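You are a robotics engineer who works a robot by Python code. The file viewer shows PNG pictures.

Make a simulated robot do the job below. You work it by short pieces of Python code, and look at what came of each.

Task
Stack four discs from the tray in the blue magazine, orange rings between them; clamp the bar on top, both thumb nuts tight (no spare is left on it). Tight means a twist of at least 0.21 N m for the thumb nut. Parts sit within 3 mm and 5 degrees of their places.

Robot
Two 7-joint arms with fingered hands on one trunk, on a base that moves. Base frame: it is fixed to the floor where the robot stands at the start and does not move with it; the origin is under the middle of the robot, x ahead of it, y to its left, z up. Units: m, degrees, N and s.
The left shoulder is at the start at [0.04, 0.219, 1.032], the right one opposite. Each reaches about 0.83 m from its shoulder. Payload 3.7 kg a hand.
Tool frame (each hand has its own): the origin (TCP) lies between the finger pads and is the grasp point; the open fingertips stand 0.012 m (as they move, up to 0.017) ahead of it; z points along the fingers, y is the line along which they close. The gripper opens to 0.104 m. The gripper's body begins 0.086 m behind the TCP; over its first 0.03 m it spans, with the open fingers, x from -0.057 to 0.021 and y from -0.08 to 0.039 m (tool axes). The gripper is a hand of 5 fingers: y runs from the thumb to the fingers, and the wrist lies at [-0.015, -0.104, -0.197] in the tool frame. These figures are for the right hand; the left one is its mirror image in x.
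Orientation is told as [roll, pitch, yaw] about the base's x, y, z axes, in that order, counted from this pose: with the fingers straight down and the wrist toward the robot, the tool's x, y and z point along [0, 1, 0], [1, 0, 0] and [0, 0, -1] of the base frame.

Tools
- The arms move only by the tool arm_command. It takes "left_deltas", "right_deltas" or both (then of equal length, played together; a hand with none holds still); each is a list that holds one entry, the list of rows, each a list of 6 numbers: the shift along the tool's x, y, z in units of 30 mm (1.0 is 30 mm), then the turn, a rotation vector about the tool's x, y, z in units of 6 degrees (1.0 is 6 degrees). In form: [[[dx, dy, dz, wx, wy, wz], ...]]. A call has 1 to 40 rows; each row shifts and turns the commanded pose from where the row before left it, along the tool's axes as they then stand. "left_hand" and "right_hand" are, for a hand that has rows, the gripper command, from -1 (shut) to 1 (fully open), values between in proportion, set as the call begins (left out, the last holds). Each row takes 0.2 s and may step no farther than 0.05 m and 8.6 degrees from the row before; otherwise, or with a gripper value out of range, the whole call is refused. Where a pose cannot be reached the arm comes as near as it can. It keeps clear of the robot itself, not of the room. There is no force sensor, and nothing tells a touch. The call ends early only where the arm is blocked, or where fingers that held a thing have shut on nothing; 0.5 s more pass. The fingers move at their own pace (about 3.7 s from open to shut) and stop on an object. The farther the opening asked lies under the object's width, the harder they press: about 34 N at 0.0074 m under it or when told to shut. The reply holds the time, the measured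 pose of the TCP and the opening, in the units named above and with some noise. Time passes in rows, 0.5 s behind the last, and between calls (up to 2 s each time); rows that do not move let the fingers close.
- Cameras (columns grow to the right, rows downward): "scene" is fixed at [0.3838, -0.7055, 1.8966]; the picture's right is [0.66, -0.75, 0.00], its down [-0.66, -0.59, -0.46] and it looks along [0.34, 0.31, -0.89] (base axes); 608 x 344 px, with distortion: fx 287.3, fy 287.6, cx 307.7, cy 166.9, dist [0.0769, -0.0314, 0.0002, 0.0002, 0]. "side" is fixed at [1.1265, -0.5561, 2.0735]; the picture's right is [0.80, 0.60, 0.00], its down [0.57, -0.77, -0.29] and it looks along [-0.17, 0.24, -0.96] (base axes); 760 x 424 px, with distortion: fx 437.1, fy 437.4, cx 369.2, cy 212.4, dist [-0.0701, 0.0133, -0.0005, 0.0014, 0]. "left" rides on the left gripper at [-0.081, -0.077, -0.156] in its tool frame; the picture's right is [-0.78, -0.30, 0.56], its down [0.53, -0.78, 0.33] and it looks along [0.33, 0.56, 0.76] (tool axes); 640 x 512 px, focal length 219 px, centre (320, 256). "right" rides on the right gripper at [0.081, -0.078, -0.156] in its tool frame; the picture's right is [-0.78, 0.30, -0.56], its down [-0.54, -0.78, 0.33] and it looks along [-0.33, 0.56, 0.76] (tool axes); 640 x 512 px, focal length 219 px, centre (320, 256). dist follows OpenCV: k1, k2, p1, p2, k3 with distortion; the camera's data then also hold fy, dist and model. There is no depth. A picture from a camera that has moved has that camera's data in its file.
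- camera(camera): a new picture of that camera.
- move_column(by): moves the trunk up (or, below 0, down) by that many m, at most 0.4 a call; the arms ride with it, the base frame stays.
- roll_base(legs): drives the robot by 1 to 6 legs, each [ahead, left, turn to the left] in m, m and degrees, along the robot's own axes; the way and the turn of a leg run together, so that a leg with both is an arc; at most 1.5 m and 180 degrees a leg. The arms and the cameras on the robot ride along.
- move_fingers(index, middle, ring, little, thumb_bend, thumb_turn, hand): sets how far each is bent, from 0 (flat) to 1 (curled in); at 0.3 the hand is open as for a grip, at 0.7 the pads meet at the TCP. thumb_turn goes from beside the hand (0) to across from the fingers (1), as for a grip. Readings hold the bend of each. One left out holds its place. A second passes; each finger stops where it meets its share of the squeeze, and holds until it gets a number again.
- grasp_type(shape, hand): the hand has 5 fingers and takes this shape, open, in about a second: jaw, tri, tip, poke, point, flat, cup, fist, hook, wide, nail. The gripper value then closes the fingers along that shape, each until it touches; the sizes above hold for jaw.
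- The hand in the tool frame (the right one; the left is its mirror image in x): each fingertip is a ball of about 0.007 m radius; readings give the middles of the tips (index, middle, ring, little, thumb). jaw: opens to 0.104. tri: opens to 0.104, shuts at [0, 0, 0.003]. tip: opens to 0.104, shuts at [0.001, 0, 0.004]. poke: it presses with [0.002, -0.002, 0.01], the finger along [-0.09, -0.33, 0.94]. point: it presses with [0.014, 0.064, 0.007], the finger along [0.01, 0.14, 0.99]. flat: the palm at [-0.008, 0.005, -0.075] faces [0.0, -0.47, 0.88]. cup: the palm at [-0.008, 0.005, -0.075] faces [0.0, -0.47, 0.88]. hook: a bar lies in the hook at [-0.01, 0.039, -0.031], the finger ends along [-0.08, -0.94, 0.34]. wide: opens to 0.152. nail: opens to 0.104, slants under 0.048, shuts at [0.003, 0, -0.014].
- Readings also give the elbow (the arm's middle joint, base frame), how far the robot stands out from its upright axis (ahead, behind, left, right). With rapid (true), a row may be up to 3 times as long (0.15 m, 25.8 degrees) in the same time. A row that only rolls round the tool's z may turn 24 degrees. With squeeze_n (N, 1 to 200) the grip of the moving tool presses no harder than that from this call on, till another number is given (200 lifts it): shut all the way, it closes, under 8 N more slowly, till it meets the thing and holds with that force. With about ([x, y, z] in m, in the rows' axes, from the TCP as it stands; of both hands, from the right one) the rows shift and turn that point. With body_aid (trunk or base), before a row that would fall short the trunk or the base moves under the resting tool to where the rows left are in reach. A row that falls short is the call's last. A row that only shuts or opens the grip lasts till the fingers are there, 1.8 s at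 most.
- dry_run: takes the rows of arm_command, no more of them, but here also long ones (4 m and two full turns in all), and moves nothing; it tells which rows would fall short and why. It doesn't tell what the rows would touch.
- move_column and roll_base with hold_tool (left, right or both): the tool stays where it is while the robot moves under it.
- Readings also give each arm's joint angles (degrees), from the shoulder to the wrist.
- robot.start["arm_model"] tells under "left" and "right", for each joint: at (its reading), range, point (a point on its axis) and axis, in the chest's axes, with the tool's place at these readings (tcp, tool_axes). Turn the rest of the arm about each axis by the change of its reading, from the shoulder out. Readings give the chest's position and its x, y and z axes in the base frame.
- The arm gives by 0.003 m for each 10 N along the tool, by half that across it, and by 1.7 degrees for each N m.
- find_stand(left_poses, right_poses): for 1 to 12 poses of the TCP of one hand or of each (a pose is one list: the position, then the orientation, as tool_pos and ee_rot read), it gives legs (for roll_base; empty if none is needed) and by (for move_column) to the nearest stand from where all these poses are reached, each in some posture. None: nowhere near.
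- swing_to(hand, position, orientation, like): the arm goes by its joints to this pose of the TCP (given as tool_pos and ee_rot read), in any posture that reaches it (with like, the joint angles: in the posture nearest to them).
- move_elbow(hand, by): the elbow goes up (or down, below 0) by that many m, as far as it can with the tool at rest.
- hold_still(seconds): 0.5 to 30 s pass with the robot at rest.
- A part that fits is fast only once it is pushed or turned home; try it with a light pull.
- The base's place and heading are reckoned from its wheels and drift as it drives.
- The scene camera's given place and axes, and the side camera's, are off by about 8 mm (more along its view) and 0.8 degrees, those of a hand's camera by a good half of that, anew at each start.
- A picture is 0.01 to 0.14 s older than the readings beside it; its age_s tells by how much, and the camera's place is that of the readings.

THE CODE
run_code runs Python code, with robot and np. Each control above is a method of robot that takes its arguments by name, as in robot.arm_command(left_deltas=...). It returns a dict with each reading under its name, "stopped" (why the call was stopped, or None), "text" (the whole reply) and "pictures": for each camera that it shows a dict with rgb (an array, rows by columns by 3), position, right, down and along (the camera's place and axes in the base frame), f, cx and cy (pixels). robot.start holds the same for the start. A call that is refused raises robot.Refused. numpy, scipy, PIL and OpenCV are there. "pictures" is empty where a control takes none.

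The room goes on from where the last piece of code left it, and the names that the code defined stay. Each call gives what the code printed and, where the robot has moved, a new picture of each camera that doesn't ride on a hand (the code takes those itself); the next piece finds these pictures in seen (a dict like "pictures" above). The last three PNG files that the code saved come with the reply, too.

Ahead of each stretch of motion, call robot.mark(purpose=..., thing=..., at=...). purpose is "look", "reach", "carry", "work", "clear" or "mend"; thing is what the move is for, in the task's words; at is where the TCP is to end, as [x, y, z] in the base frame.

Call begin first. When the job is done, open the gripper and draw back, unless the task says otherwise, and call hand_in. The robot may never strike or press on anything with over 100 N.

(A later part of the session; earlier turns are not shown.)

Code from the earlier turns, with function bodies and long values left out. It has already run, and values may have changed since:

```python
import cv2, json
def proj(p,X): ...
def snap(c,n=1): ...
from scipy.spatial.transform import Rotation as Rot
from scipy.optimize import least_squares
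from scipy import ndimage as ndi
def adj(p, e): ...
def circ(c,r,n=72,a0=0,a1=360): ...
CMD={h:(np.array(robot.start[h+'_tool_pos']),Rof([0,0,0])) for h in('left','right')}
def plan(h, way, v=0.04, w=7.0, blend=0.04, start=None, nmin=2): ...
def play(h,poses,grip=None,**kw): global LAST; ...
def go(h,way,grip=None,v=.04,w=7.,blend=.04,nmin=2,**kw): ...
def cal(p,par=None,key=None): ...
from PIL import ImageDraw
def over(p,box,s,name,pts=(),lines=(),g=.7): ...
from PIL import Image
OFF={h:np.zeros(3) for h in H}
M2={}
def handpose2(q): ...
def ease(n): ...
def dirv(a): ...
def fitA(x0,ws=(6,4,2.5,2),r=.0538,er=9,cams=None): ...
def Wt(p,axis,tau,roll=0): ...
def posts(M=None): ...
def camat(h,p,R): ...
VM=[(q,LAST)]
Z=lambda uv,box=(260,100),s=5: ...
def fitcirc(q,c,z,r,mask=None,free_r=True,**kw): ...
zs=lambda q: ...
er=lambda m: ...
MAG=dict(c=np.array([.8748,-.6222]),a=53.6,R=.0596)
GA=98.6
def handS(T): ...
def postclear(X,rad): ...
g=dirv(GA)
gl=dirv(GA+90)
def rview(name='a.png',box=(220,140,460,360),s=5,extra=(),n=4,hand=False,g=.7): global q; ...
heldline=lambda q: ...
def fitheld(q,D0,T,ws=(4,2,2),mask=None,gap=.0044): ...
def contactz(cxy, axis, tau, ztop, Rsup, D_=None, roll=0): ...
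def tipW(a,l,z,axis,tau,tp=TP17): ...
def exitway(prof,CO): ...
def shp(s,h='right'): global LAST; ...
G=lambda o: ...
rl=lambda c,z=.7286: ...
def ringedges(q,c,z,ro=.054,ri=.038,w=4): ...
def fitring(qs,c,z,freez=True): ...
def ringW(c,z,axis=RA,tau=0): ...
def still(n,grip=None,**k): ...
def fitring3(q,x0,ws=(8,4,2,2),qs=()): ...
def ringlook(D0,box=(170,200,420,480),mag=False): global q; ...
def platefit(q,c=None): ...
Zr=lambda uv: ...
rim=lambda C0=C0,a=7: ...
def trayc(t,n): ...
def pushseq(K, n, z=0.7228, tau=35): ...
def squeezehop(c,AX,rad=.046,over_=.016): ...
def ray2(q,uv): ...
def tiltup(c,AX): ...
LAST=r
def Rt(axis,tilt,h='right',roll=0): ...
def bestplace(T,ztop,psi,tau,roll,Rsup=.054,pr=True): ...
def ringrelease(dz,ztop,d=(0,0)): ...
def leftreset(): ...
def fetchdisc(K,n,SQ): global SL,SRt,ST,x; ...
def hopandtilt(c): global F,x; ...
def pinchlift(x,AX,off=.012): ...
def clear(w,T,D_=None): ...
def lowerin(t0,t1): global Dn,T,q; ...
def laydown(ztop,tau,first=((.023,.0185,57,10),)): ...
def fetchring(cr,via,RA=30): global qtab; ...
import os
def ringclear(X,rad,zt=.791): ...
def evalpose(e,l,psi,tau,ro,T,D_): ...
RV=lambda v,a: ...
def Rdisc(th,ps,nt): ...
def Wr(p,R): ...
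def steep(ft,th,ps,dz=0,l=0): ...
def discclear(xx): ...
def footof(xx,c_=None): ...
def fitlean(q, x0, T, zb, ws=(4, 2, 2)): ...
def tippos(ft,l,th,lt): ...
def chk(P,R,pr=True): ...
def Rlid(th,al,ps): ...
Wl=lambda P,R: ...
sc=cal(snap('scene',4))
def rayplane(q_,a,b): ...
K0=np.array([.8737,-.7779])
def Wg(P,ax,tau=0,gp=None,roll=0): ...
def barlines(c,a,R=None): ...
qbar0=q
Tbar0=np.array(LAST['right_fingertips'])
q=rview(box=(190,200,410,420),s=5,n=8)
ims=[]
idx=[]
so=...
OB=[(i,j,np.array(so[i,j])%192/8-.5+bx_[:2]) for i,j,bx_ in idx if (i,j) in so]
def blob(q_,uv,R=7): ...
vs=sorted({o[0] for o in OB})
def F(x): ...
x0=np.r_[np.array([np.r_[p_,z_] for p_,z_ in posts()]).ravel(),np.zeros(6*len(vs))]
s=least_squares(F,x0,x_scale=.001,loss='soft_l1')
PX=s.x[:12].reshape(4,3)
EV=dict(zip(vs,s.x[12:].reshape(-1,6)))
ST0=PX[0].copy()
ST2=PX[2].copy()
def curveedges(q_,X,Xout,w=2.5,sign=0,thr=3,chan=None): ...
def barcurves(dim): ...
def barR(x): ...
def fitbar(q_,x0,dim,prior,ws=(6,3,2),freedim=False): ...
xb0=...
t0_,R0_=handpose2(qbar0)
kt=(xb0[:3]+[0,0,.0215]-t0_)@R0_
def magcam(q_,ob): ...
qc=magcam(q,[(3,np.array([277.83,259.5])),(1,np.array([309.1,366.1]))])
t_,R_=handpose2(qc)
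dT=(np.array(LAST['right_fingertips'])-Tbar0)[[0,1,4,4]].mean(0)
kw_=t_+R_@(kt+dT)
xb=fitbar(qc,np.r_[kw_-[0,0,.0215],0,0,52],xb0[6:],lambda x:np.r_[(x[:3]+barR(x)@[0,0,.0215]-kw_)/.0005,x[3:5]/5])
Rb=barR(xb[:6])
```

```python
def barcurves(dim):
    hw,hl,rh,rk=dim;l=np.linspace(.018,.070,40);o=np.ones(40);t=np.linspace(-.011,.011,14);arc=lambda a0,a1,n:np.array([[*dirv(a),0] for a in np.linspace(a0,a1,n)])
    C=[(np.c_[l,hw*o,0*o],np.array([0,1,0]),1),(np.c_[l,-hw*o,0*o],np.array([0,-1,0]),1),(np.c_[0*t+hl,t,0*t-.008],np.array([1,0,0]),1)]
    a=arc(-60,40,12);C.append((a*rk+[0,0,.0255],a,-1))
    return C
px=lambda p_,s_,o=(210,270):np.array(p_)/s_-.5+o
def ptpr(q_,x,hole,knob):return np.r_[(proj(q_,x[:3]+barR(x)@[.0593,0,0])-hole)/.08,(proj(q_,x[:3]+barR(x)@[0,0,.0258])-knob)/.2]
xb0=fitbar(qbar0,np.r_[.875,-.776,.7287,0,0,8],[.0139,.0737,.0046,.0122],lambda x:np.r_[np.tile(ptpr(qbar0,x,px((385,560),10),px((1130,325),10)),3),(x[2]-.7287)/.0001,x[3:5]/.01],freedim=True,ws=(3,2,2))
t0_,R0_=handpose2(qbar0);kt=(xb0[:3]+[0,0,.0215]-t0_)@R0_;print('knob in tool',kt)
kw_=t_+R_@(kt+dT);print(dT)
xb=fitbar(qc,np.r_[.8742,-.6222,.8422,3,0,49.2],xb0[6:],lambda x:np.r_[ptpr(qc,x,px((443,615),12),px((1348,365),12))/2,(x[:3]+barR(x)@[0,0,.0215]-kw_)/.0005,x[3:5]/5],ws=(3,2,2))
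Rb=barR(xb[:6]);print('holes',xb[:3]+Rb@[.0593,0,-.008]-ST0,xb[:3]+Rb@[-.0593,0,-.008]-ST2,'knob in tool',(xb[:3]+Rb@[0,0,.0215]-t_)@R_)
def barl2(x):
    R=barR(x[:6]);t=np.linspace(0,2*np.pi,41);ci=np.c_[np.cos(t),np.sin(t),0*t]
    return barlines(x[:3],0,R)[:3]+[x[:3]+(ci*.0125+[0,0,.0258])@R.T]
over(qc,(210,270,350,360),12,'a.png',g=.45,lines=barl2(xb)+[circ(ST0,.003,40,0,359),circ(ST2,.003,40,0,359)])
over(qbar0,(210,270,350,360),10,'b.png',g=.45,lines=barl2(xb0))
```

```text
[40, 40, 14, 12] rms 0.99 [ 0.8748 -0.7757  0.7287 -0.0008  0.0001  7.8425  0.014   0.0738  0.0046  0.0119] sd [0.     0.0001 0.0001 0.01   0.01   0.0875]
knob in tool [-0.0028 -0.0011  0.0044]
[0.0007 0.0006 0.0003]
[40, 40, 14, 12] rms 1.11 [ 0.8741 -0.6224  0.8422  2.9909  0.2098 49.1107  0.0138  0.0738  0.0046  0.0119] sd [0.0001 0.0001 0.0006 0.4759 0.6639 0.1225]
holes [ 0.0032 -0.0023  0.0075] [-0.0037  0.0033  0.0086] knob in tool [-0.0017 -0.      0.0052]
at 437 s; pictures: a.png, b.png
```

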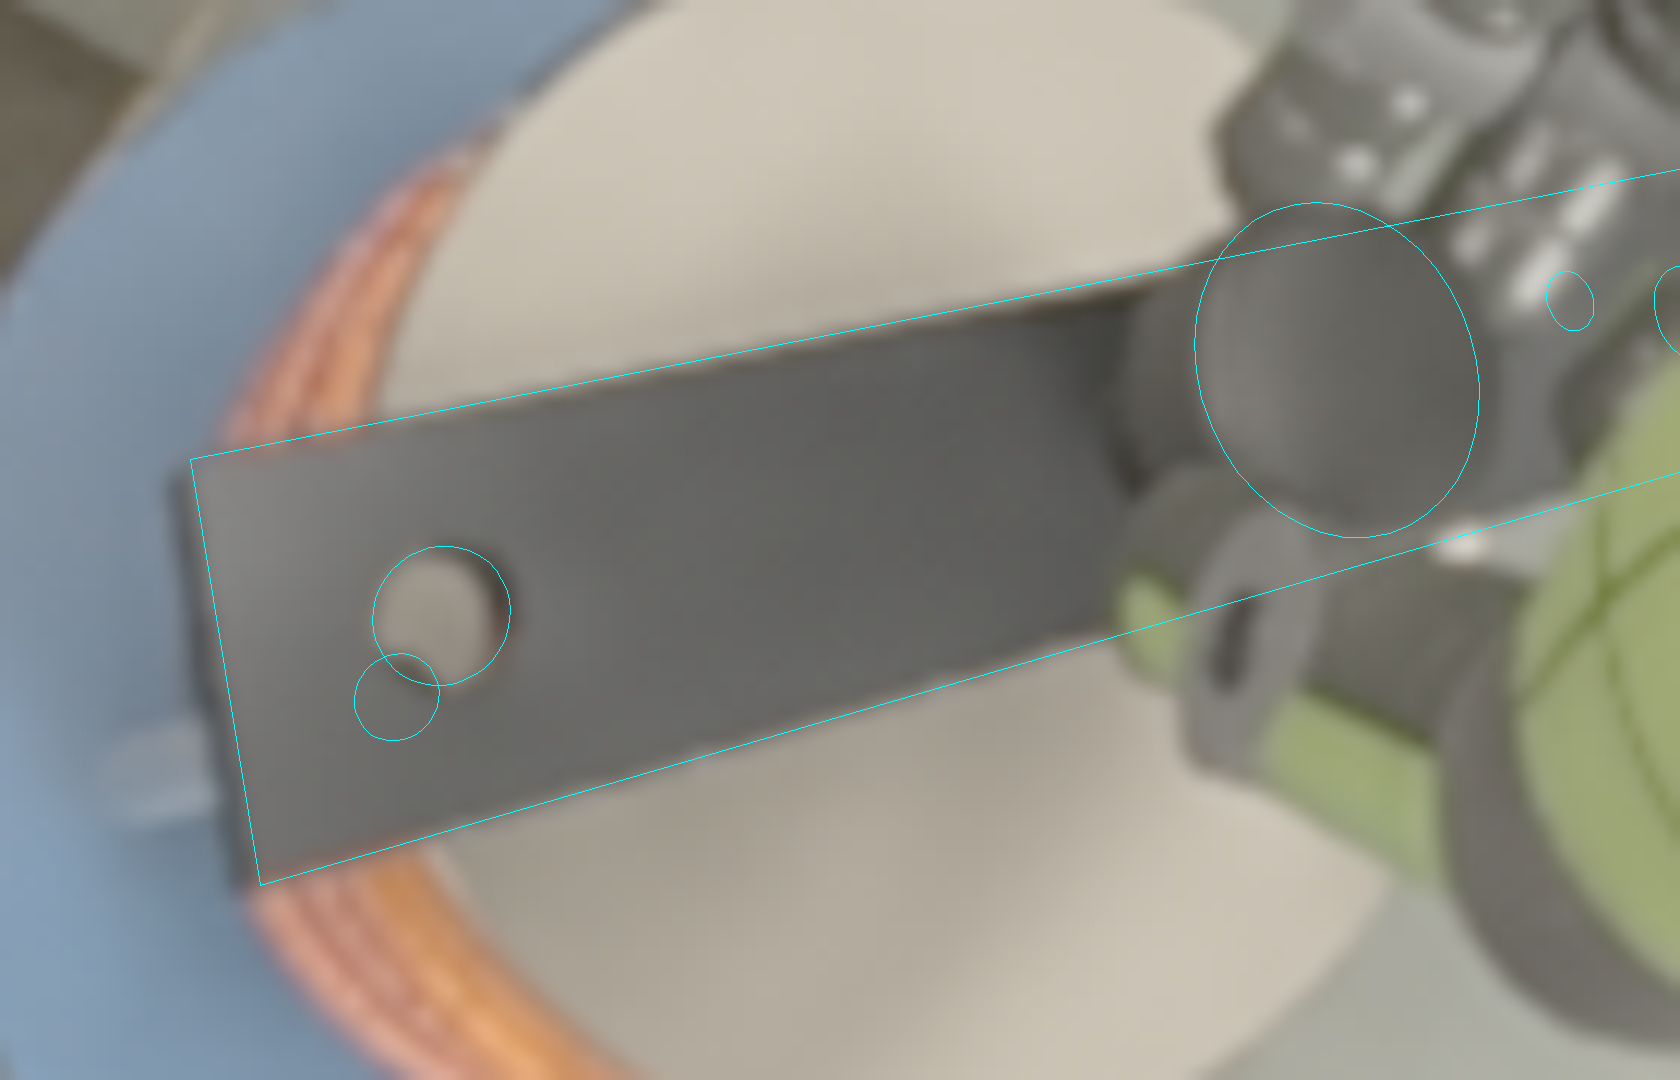

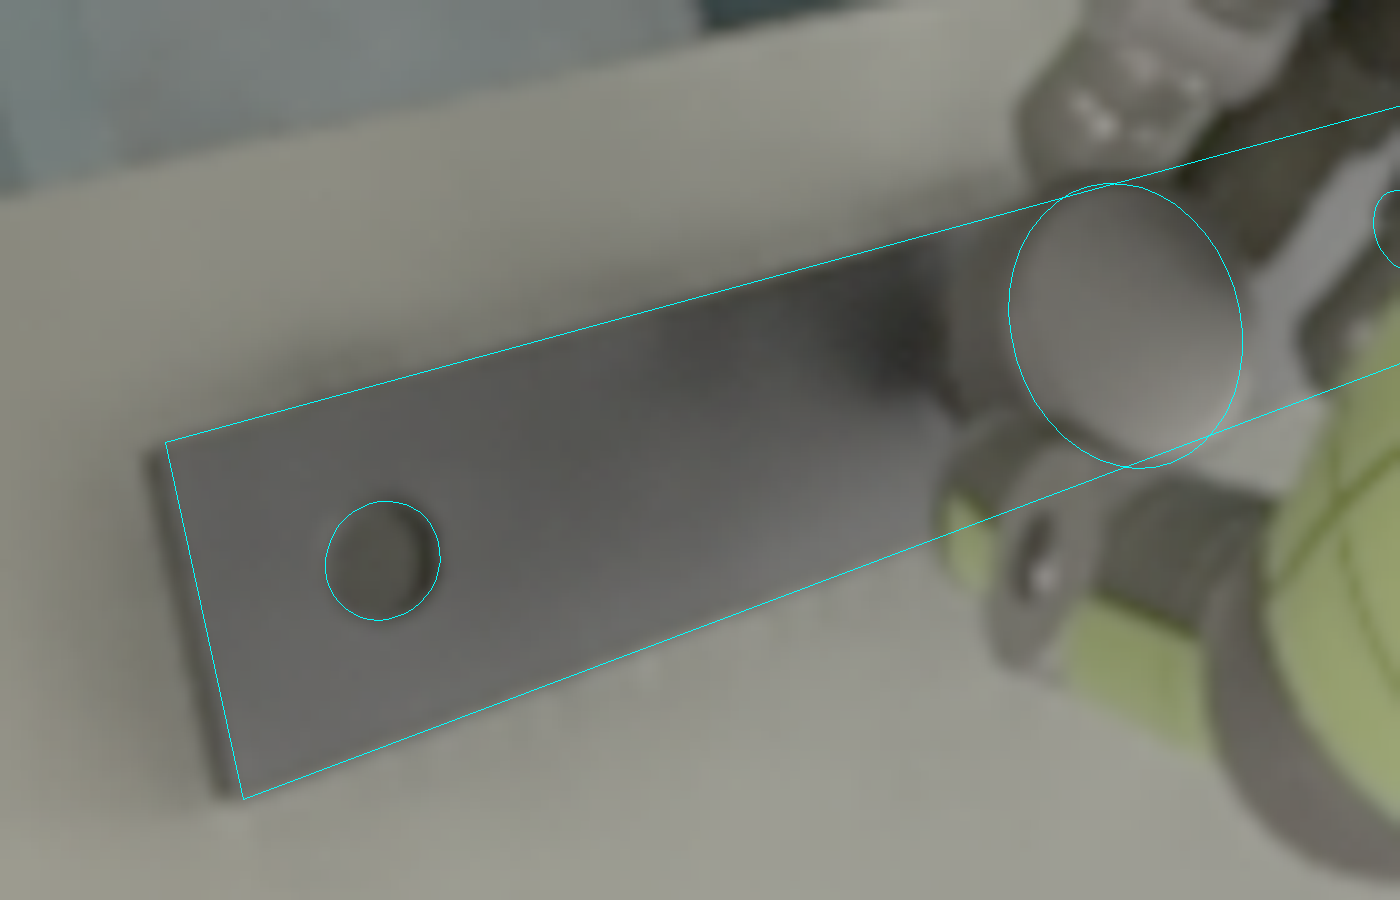

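```python
def movebar(xb,xt,n=4,**k):
    dR=barR(xt)@barR(xb[:6]).T;p0,R0=CMD['right'];return go('right',[Wr(xt[:3]+dR@(p0-xb[:3])-OFF['right'],dR@R0)],nmin=n,**k)
r=movebar(xb,np.r_[.8740,-.6226,.8362,.3,0,53.45]);print(r['right_fingertips'])
Bt=((xb[:3]-t_)@R_,R_.T@Rb);Tb1=np.array(VM[-1][1]['right_fingertips'])
def barlook():
    global q,qc,xb,t_,R_,Rb
    snap('right',1);q=cal(snap('right',8));VM.append((q,LAST));ob=[]
    for j in(1,3):
        uv=proj(q,PX[j]);u0,v0=np.round(uv).astype(int);im=q['fl'].mean(2);dg=(cv2.GaussianBlur(im,(0,0),.7))[v0-3:v0+4,u0-3:u0+4];w=np.clip(dg-(dg.max()-14),0,None);yy,xx_=np.mgrid[-3:4,-3:4];ob.append((j,np.array([u0+(w*xx_).sum()/w.sum(),v0+(w*yy).sum()/w.sum()])))
    qc=magcam(q,ob);t_,R_=handpose2(qc);x0=np.r_[t_+R_@Bt[0],Rot.from_matrix(R_@Bt[1]).as_euler('xyz',degrees=True)];print('rigid',x0)
    kw_=x0[:3]+barR(x0)@[0,0,.0215]+R_@(np.array(LAST['right_fingertips'])-Tb1)[[0,1,4,4]].mean(0)
    xb=fitbar(qc,x0,xb0[6:],lambda x:np.r_[(x[:3]+barR(x)@[0,0,.0215]-kw_)/.0003,(x[3:5]-x0[3:5])/2],ws=(4,2,2));Rb=barR(xb[:6])
    print('holes',(xb[:3]+Rb@[.0593,0,-.008]-ST0)*1e3,(xb[:3]+Rb@[-.0593,0,-.008]-ST2)*1e3)
    over(qc,(205,250,355,375),10,'a.png',g=.55,lines=barl2(xb)+[circ(ST0,.003,40,0,359),circ(ST2,.003,40,0,359)],pts=[PX[[1,3]]])
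barlook()
```

```text
t 438.3 stop None pos [0.8746, -0.6214, 0.8624] rot [1.6, -1.8, -74.7] err mm [-1.9  0.9 -1.7] w 0.0169 q [58.2, 77.1, -74.5, 131.1, -141.4, 98.0, -65.3] chest z 1.1411
[[0.0069, 0.0151, 0.004], [-0.0101, 0.0157, 0.0046], [-0.0269, 0.0087, -0.0003], [-0.0423, 0.0111, -0.0122], [0.0013, -0.0179, 0.0025]]
cam [ 0.0001 -0.0002  0.0007  0.0004  0.0007  0.0012] [-0.1188 -0.0553  0.1452  0.0475]
rigid [ 0.8734 -0.623   0.8359  0.7014  0.2791 53.4055]
[40, 40, 14, 12] rms 1.02 [ 0.8735 -0.6231  0.8356  0.9058  0.0393 54.2018  0.0138  0.0738  0.0046  0.0119] sd [0.0001 0.0001 0.0003 0.5691 0.5298 0.1233]
holes [-1.2893  0.0554  1.0476] [ 0.0199 -0.8947  1.803 ]
at 438 s; pictures: scene, side, a.png
```

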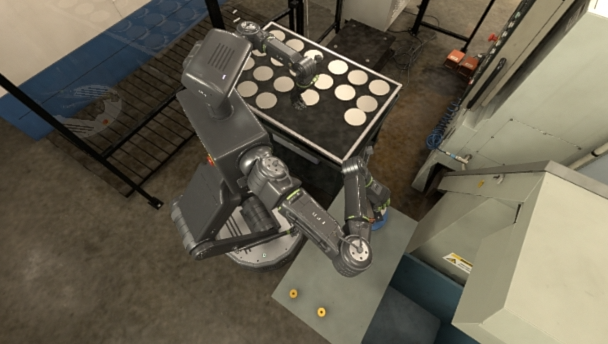

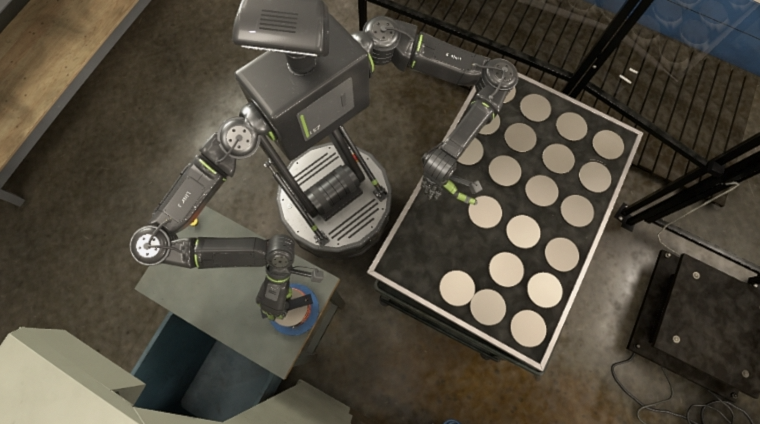

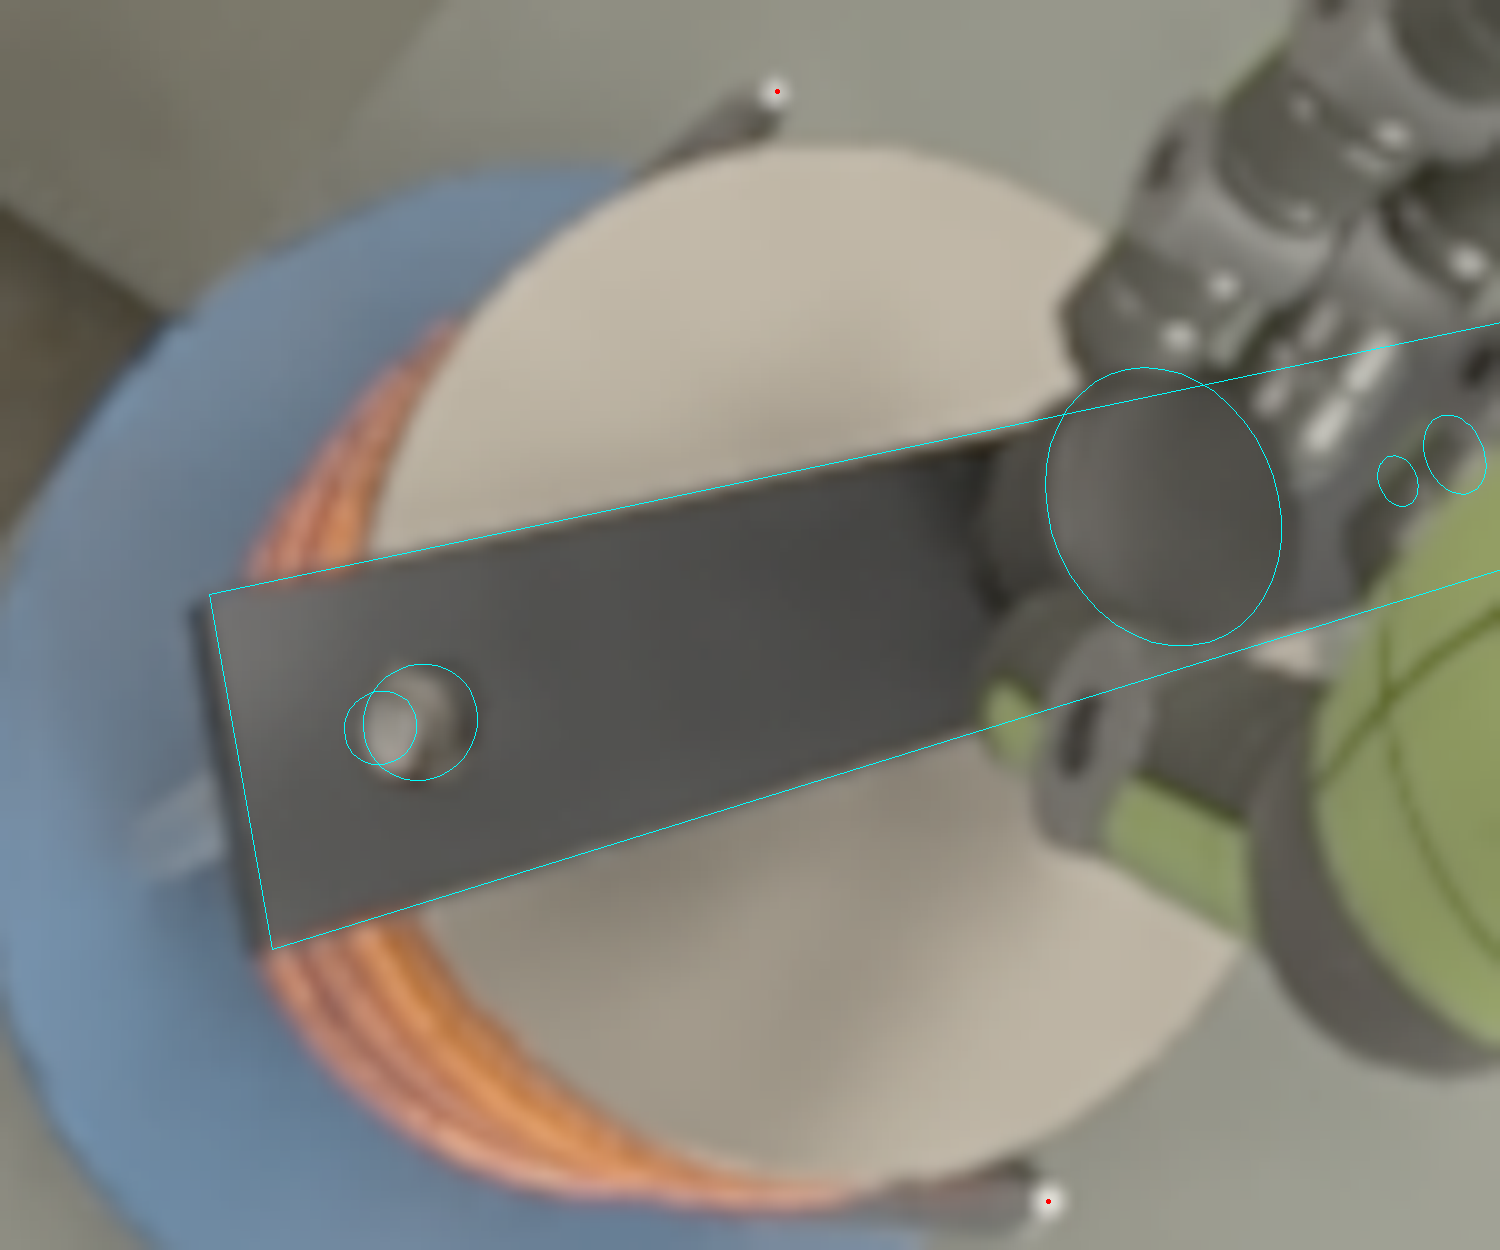

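```python
def barway(xb,xts):
    p0,R0=CMD['right'];o=[]
    for xt in xts:dR=barR(xt)@barR(xb[:6]).T;o.append((xt[:3]+dR@(p0-xb[:3]),dR@R0))
    return o
r=play('right',barway(xb,[np.r_[.8741,-.6226,z,.6,0,53.55] for z in(.835,.8342,.8328,.831,.829,.8278)]));print(r['right_fingertips'])
barlook()
```

```text
t 440.0 stop None pos [0.8749, -0.6206, 0.8554] rot [1.8, -2.2, -75.3] err mm [-2.1  1.2 -0.9] w 0.0169 q [57.3, 76.3, -75.1, 130.5, -142.8, 98.0, -64.0] chest z 1.1411
[[0.0069, 0.0151, 0.004], [-0.0101, 0.0157, 0.0046], [-0.0269, 0.0087, -0.0003], [-0.0423, 0.0111, -0.0122], [-0.0002, -0.0178, 0.002]]
cam [-0.0001 -0.0005  0.0012  0.0012 -0.0001 -0.0003] [-0.0055 -0.1419 -0.0014  0.1274]
rigid [ 0.8748 -0.6226  0.8285  0.2629  0.4185 52.9296]
[40, 40, 14, 11] rms 0.8 [ 0.8738 -0.6228  0.8284  1.5837  1.0634 54.1121  0.0138  0.0738  0.0046  0.0119] sd [0.0001 0.0001 0.0003 0.4874 0.4456 0.12  ]
holes [-1.0246  0.2626 -7.2089] [ 0.1461 -0.5622 -4.3338]
at 440 s; pictures: scene, side, a.png
```

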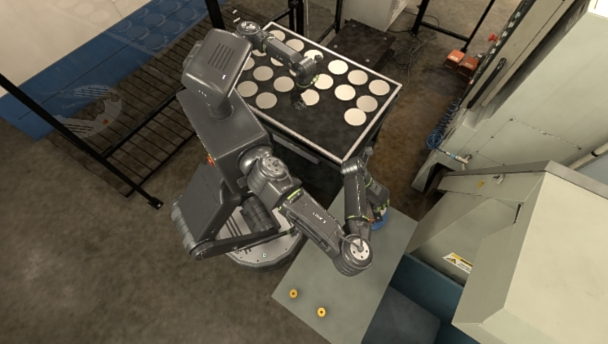

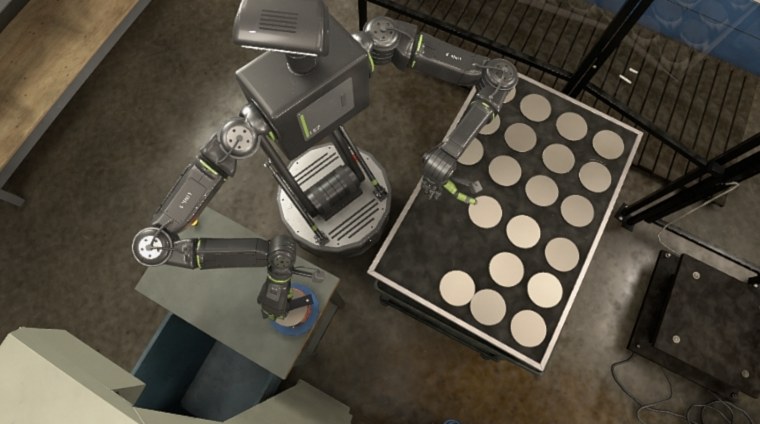

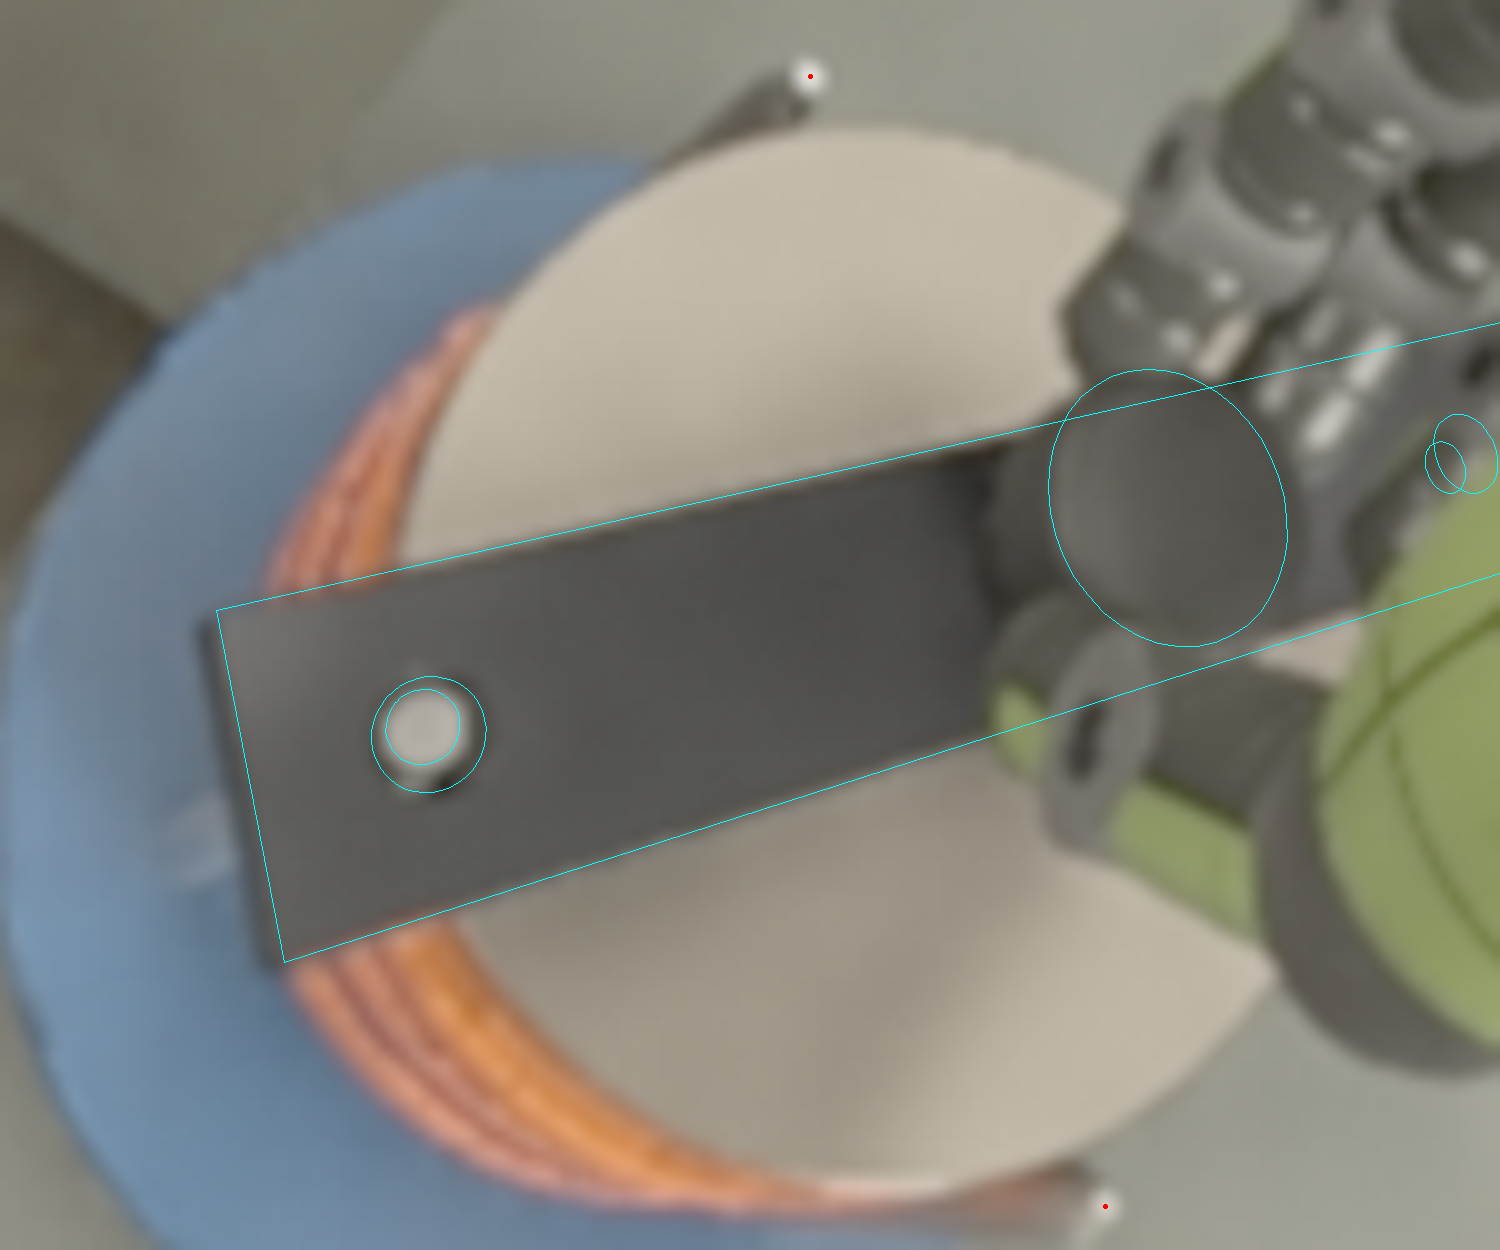

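```python
def discfit(qc,z=.8005):
    mk=M2['right'].copy();poly=proj(qc,barlines(xb[:3],0,Rb)[0]);tmp=np.zeros_like(mk);cv2.fillPoly(tmp,[poly.round().astype(np.int32)],1);mk|=cv2.dilate(tmp,np.ones((7,7),np.uint8))
    o=fitcirc(qc,MAG['c'],z,.054,mk,sign=-1,chan=[0,1,0]);print('disc 4',(o[0]-MAG['c'])*1e3,o[1:])
discfit(qc)
p0,R0=CMD['right'];r=play('right',[(p0+[.0003*f,-.0003*f,-.0205*f],R0) for f in ease(8)]);print(r['right_fingertips'])
barlook();discfit(qc)
```

```text
disc 4 [-1.9687 -3.2689] (np.float64(0.056003829722662296), 62, 72)
t 441.7 stop None pos [0.8776, -0.6212, 0.8396] rot [2.5, -2.3, -75.3] err mm [0.3 0.9 3.8] w 0.0178 q [55.2, 75.7, -76.3, 129.2, -145.5, 95.8, -62.5] chest z 1.1412
[[0.0068, 0.0142, 0.0038], [-0.0105, 0.0155, 0.0026], [-0.0269, 0.0087, -0.0003], [-0.0423, 0.0111, -0.0122], [-0.0002, -0.0178, 0.002]]
cam [ 0.0005 -0.0009  0.0007  0.0014  0.0011  0.001 ] [-0.0841 -0.0452  0.133  -0.0042]
rigid [ 0.8766 -0.6225  0.8131 -0.1778  0.0085 52.8403]
[40, 40, 14, 12] rms 0.97 [ 0.874  -0.6232  0.8134  2.4056  4.4374 54.309   0.0138  0.0738  0.0046  0.0119] sd [0.0001 0.0001 0.0004 0.4926 0.4156 0.1319]
holes [ -1.4852  -0.4477 -25.5955] [  0.2115  -1.2387 -15.7453]
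disc 4 [-1.9022 -2.825 ] (np.float64(0.05594261577816321), 59, 65)
at 442 s; pictures: scene, side, a.png
```

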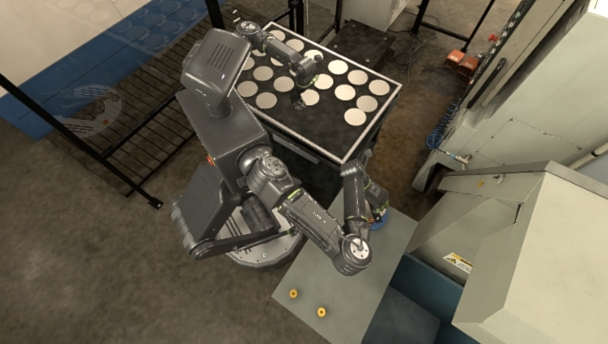

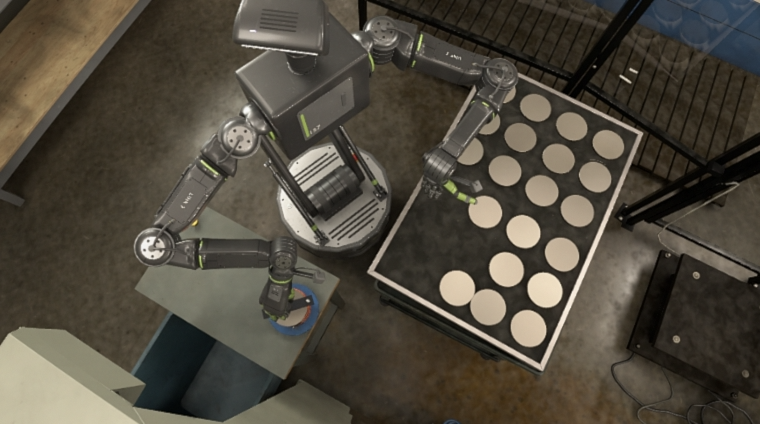

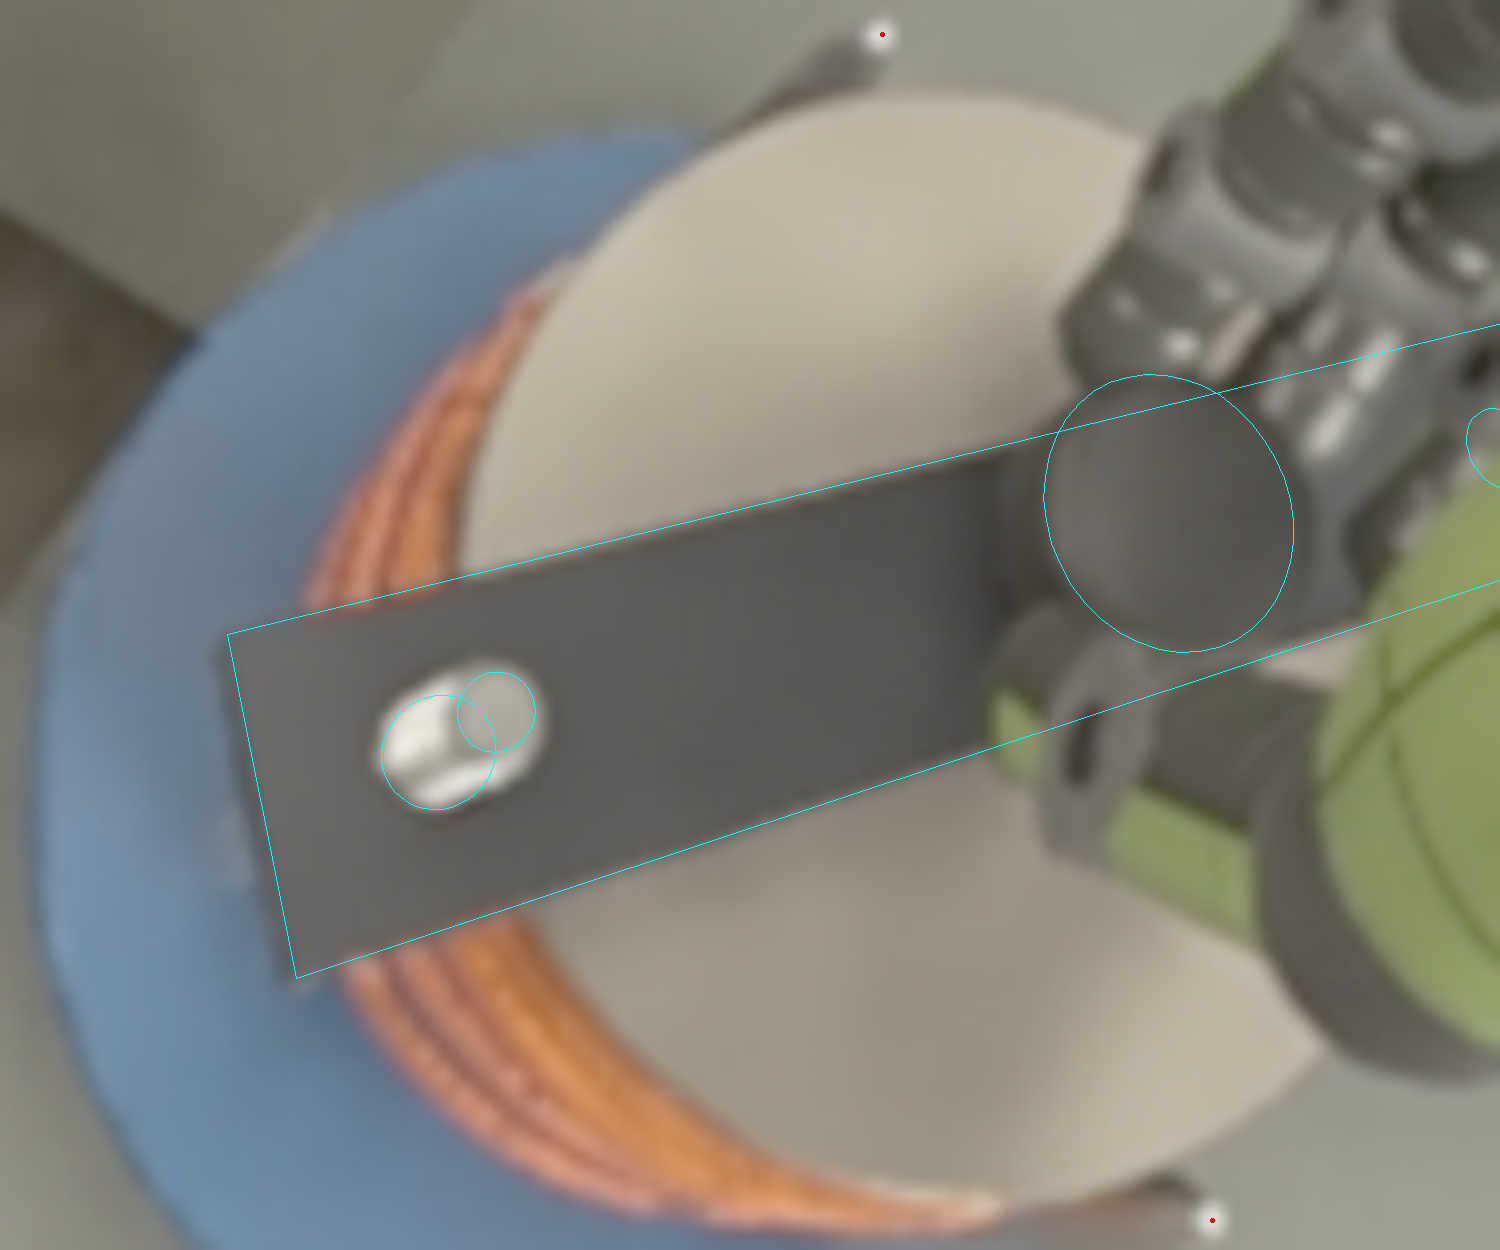

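```python
lines_=[circ([*MAG['c'],z],.054,73,0,359.9) for z in(.783,.791,.8007)]
ims=[]
for i in(26,27):
    over(VM[i][0],(250,390,560,512),5,'t.png',lines=lines_ if i==27 else ());ims.append(np.array(Image.open('t.png')))
Image.fromarray(np.vstack(ims)).save('a.png')
uv=proj(sc,np.r_[MAG['c'],.78]);bxs=(int(uv[0])-28,int(uv[1])-28,int(uv[0])+28,int(uv[1])+28);ims=[]
for L_ in((),lines_[2:]):over(sc,bxs,14,'t.png',lines=L_);ims.append(np.array(Image.open('t.png')))
Image.fromarray(np.hstack(ims)).save('b.png');os.remove('t.png')
```

```text
at 442 s; pictures: a.png, b.png
```

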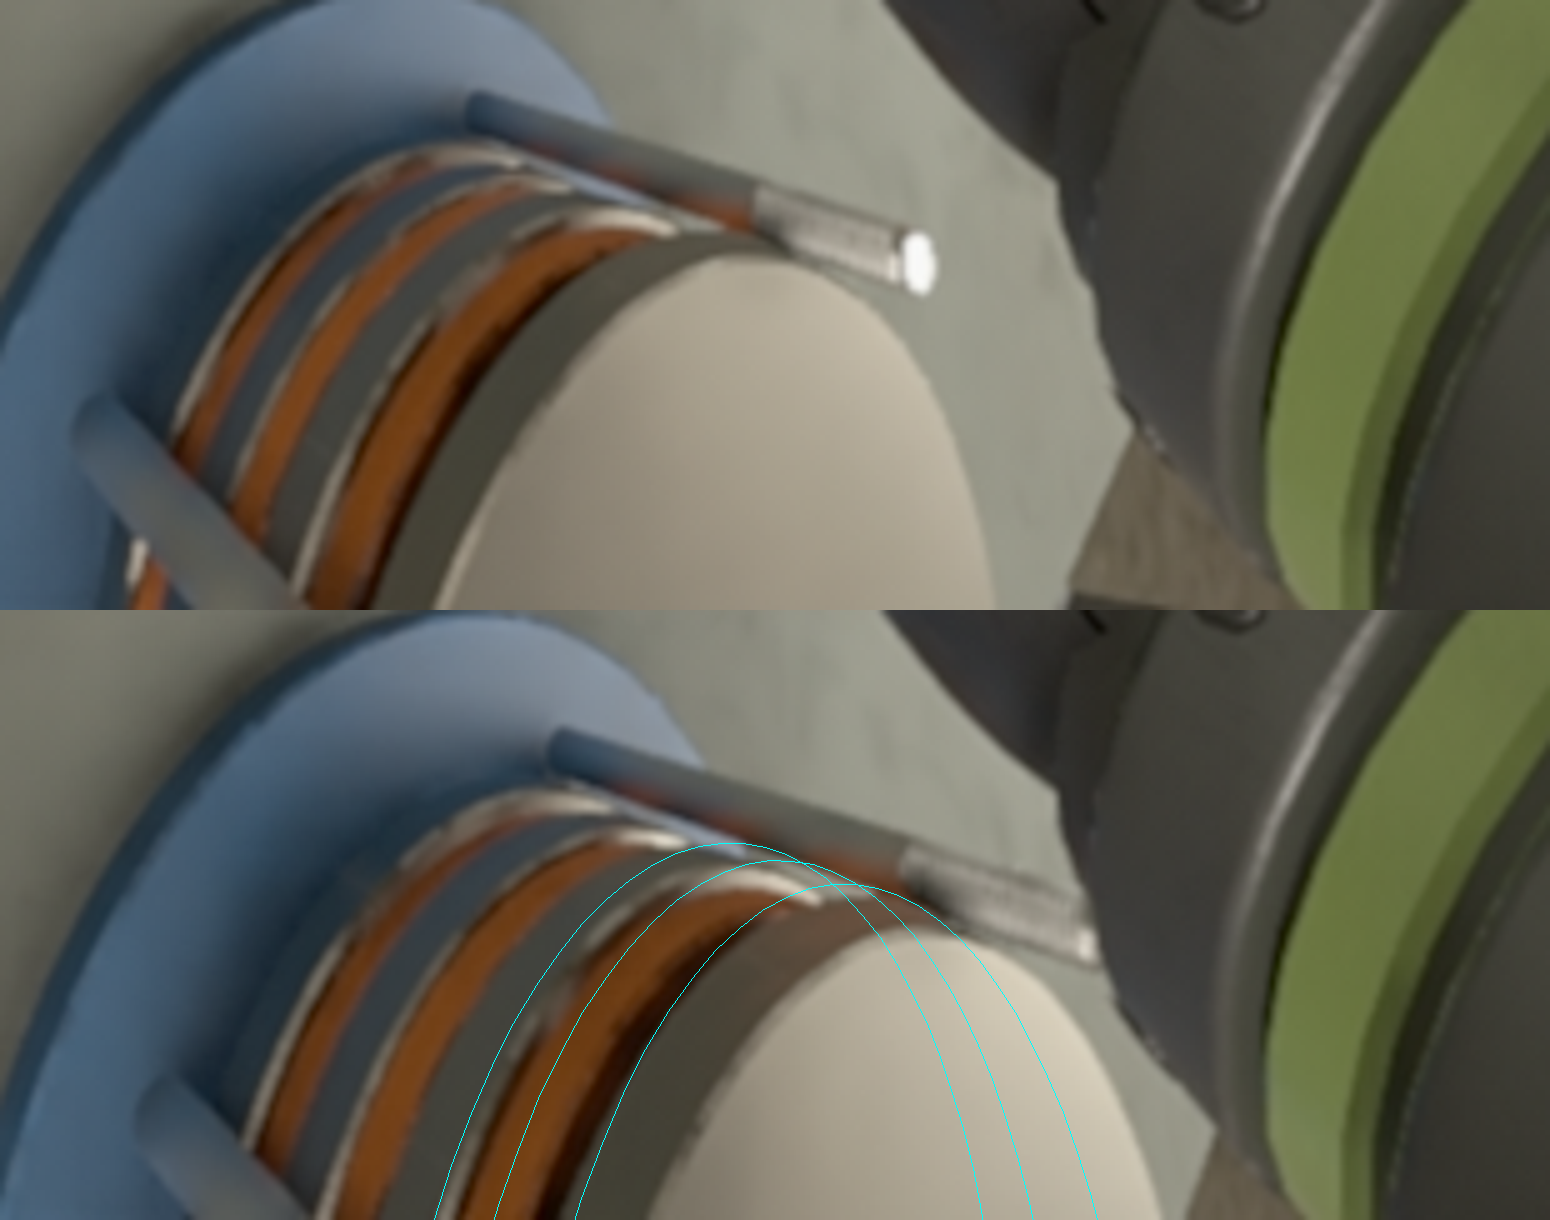

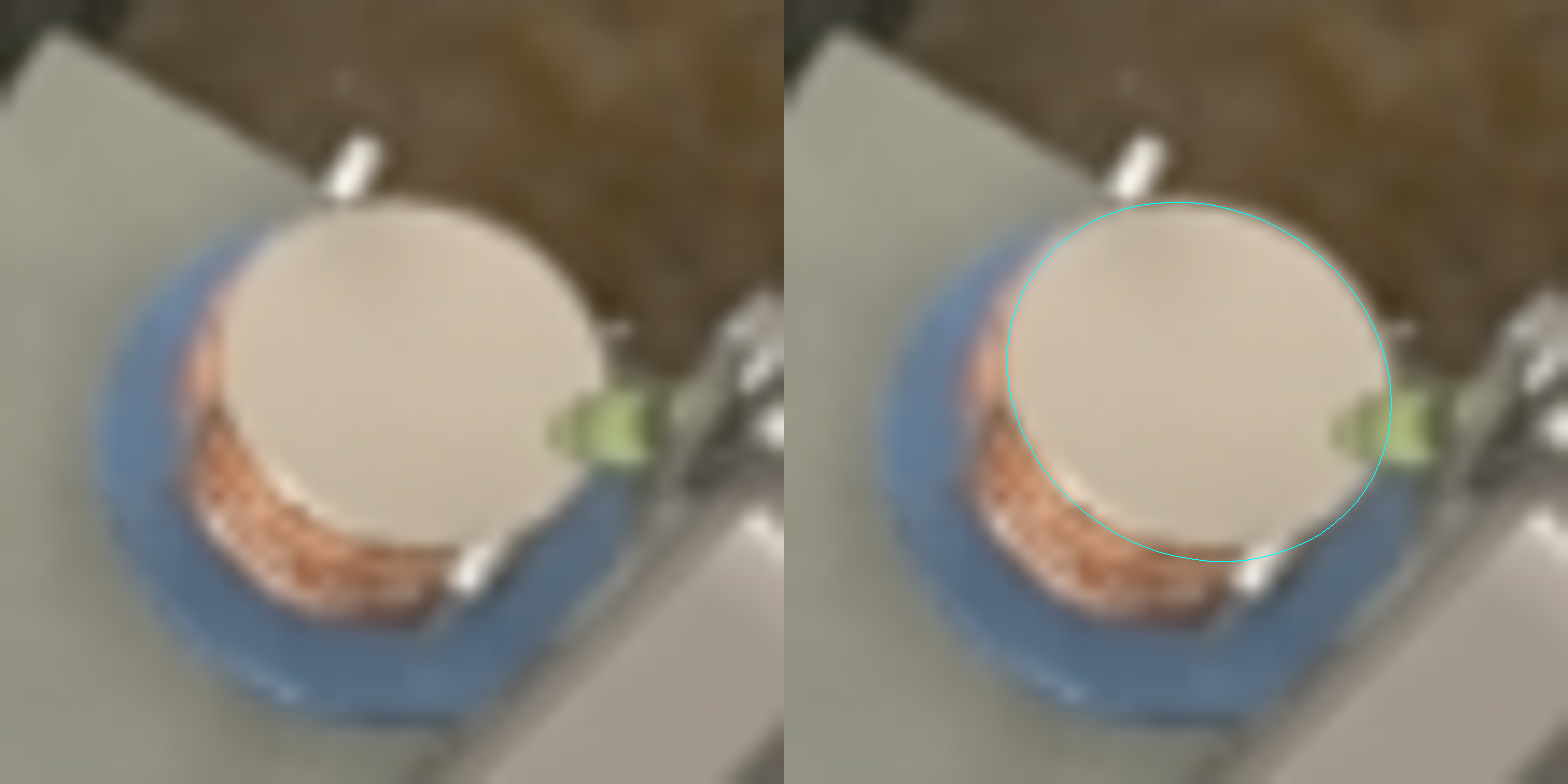

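```python
def barmask(qc,xb):
    mk=M2['right'].copy();poly=proj(qc,barlines(xb[:3],0,barR(xb[:6]))[0]);tmp=np.zeros_like(mk);cv2.fillPoly(tmp,[poly.round().astype(np.int32)],1);return mk|cv2.dilate(tmp,np.ones((7,7),np.uint8))
x0=np.r_[MAG['c']-.001*dirv(53),.8045,dirv(143.5)*4]
cams=[(qc,barmask(qc,xb)),(adj(VM[25][0],EV[25]),M2['right'])]
xd,n1,n2=fitA(x0,ws=(4,2,2),cams=cams);print(xd,n1,n2,(xd[:2]-MAG['c'])@dirv(53.45)*1e3,(xd[:2]-MAG['c'])@dirv(143.45)*1e3,'tilt',xd[3:]@dirv(143.45),xd[3:]@dirv(53.45))
Tn=np.array([[.0063,.017,.004],[-.011,.017,.004],[-.0274,.018,0],[-.042,.019,-.012],[0,-.018,.003]]);tp=Tn[:2].mean(0)
for a,l in[(.066,-.003),(.058,-.003)]:
    P=np.r_[MAG['c']-a*g+l*gl,.8035];R=Rt(GA+6,30);chk(P,R);X=P-R@tp+handS(Tn)[:,:3]@R.T;print('knob',(np.hypot(np.maximum(np.linalg.norm(X[:,:2]-MAG['c'],axis=1)-.0135,0),np.maximum(X[:,2]-.84,0))-handS(Tn)[:,3]).min())
```

```text
[ 0.8741 -0.6228  0.8066 -4.6705  3.5616] 170 185 -0.17800038972081678 -0.1683096744838976 tilt 5.87301615100027 0.07980755365926764
a,l,z [66.  -3.  12.5] post [25.3 27.3] ring 10.7 tips z [12.5 12.5 15.5 25.4] r [66. 67. 75. 87.] [  0.  30. -75.]
knob 0.012570884235583476
a,l,z [58.  -3.  12.5] post [19.1 23.1] ring 6.5 tips z [12.5 12.5 15.5 25.4] r [58. 59. 67. 80.] [  0.  30. -75.]
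knob 0.004620738822149443
at 442 s; pictures: none, as the robot has not moved
```

```python
p0,R0=CMD['right'];d9=dirv(270)
Wp=lambda r_,z,tau,ax=90:Wt(np.r_[MAG['c']+r_*d9+[.0006,-.0006],z+.0012]-Rt(ax,tau)@tp,ax,tau)
robot.mark(purpose='clear',thing='bar',at=list(Wp(.035,.852,12,98)[:3]))
ps=[(p0+[0,0,z],R0) for z in(.002,.004,.005,.005,.005)]
ps+=plan('right',[Wr(p0+[0,0,.024]-OFF['right'],R0),Wp(.035,.852,12,98)],v=.012,w=5,blend=.012,start=ps[-1])
r=play('right',ps,grip=G(.042),squeeze_n=200);print(r['right_fingertips'])
robot.mark(purpose='mend',thing='disc',at=list(Wp(.0575,.803,30)[:3]))
ps=plan('right',[Wp(.068,.842,28),Wp(.068,.812,30),Wp(.064,.8068,30)],v=.012,w=5,blend=.015)
ps+=plan('right',[Wp(.0575,.803,30)],nmin=5,start=ps[-1]);ps+=plan('right',[Wp(.066,.803,30),Wp(.074,.815,30)],v=.008,blend=.005,start=ps[-1])
r=play('right',ps,grip=G(.02));print(r['right_fingertips'])
q=rview(box=(160,190,420,450),s=5,extra=lines_[2:],n=6);VM.append((q,LAST))
print(fitA(np.r_[MAG['c'],.8007,0,0],ws=(4,2,2),cams=[(q,barmask(q,np.r_[MAG['c'],.809,0,0,53.45]))]),platefit(q))
```

```text
t 444.5 stop None pos [0.8755, -0.6416, 0.8589] rot [-0.1, 12.1, -82.0] err mm [ 0.2  0.9 -1.7] w 0.0432 q [59.5, 79.5, -69.9, 120.0, -123.4, 91.9, -71.4] chest z 1.1416
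[[0.0066, 0.0281, 0.0037], [-0.0112, 0.0281, 0.0031], [-0.0274, 0.0287, 0.0], [-0.0433, 0.0301, -0.012], [-0.0005, -0.0295, 0.0028]]
t 448.8 stop None pos [0.8757, -0.6849, 0.8269] rot [0.2, 30.0, -89.7] err mm [-1.8 -0.1 -1.3] w 0.0202 q [56.0, 80.7, -68.2, 99.1, -104.4, 79.5, -85.1] chest z 1.1416
[[0.0065, 0.0168, 0.0045], [-0.0108, 0.0174, 0.0038], [-0.0268, 0.0183, 0.0005], [-0.0432, 0.0204, -0.0118], [-0.0001, -0.0187, 0.0034]]
(array([ 0.8734, -0.6226,  0.8017,  0.965 ,  0.1994]), 92, 99) (array([ 0.8739, -0.6226]), 31, 32)
at 449 s; pictures: scene, side, a.png
```

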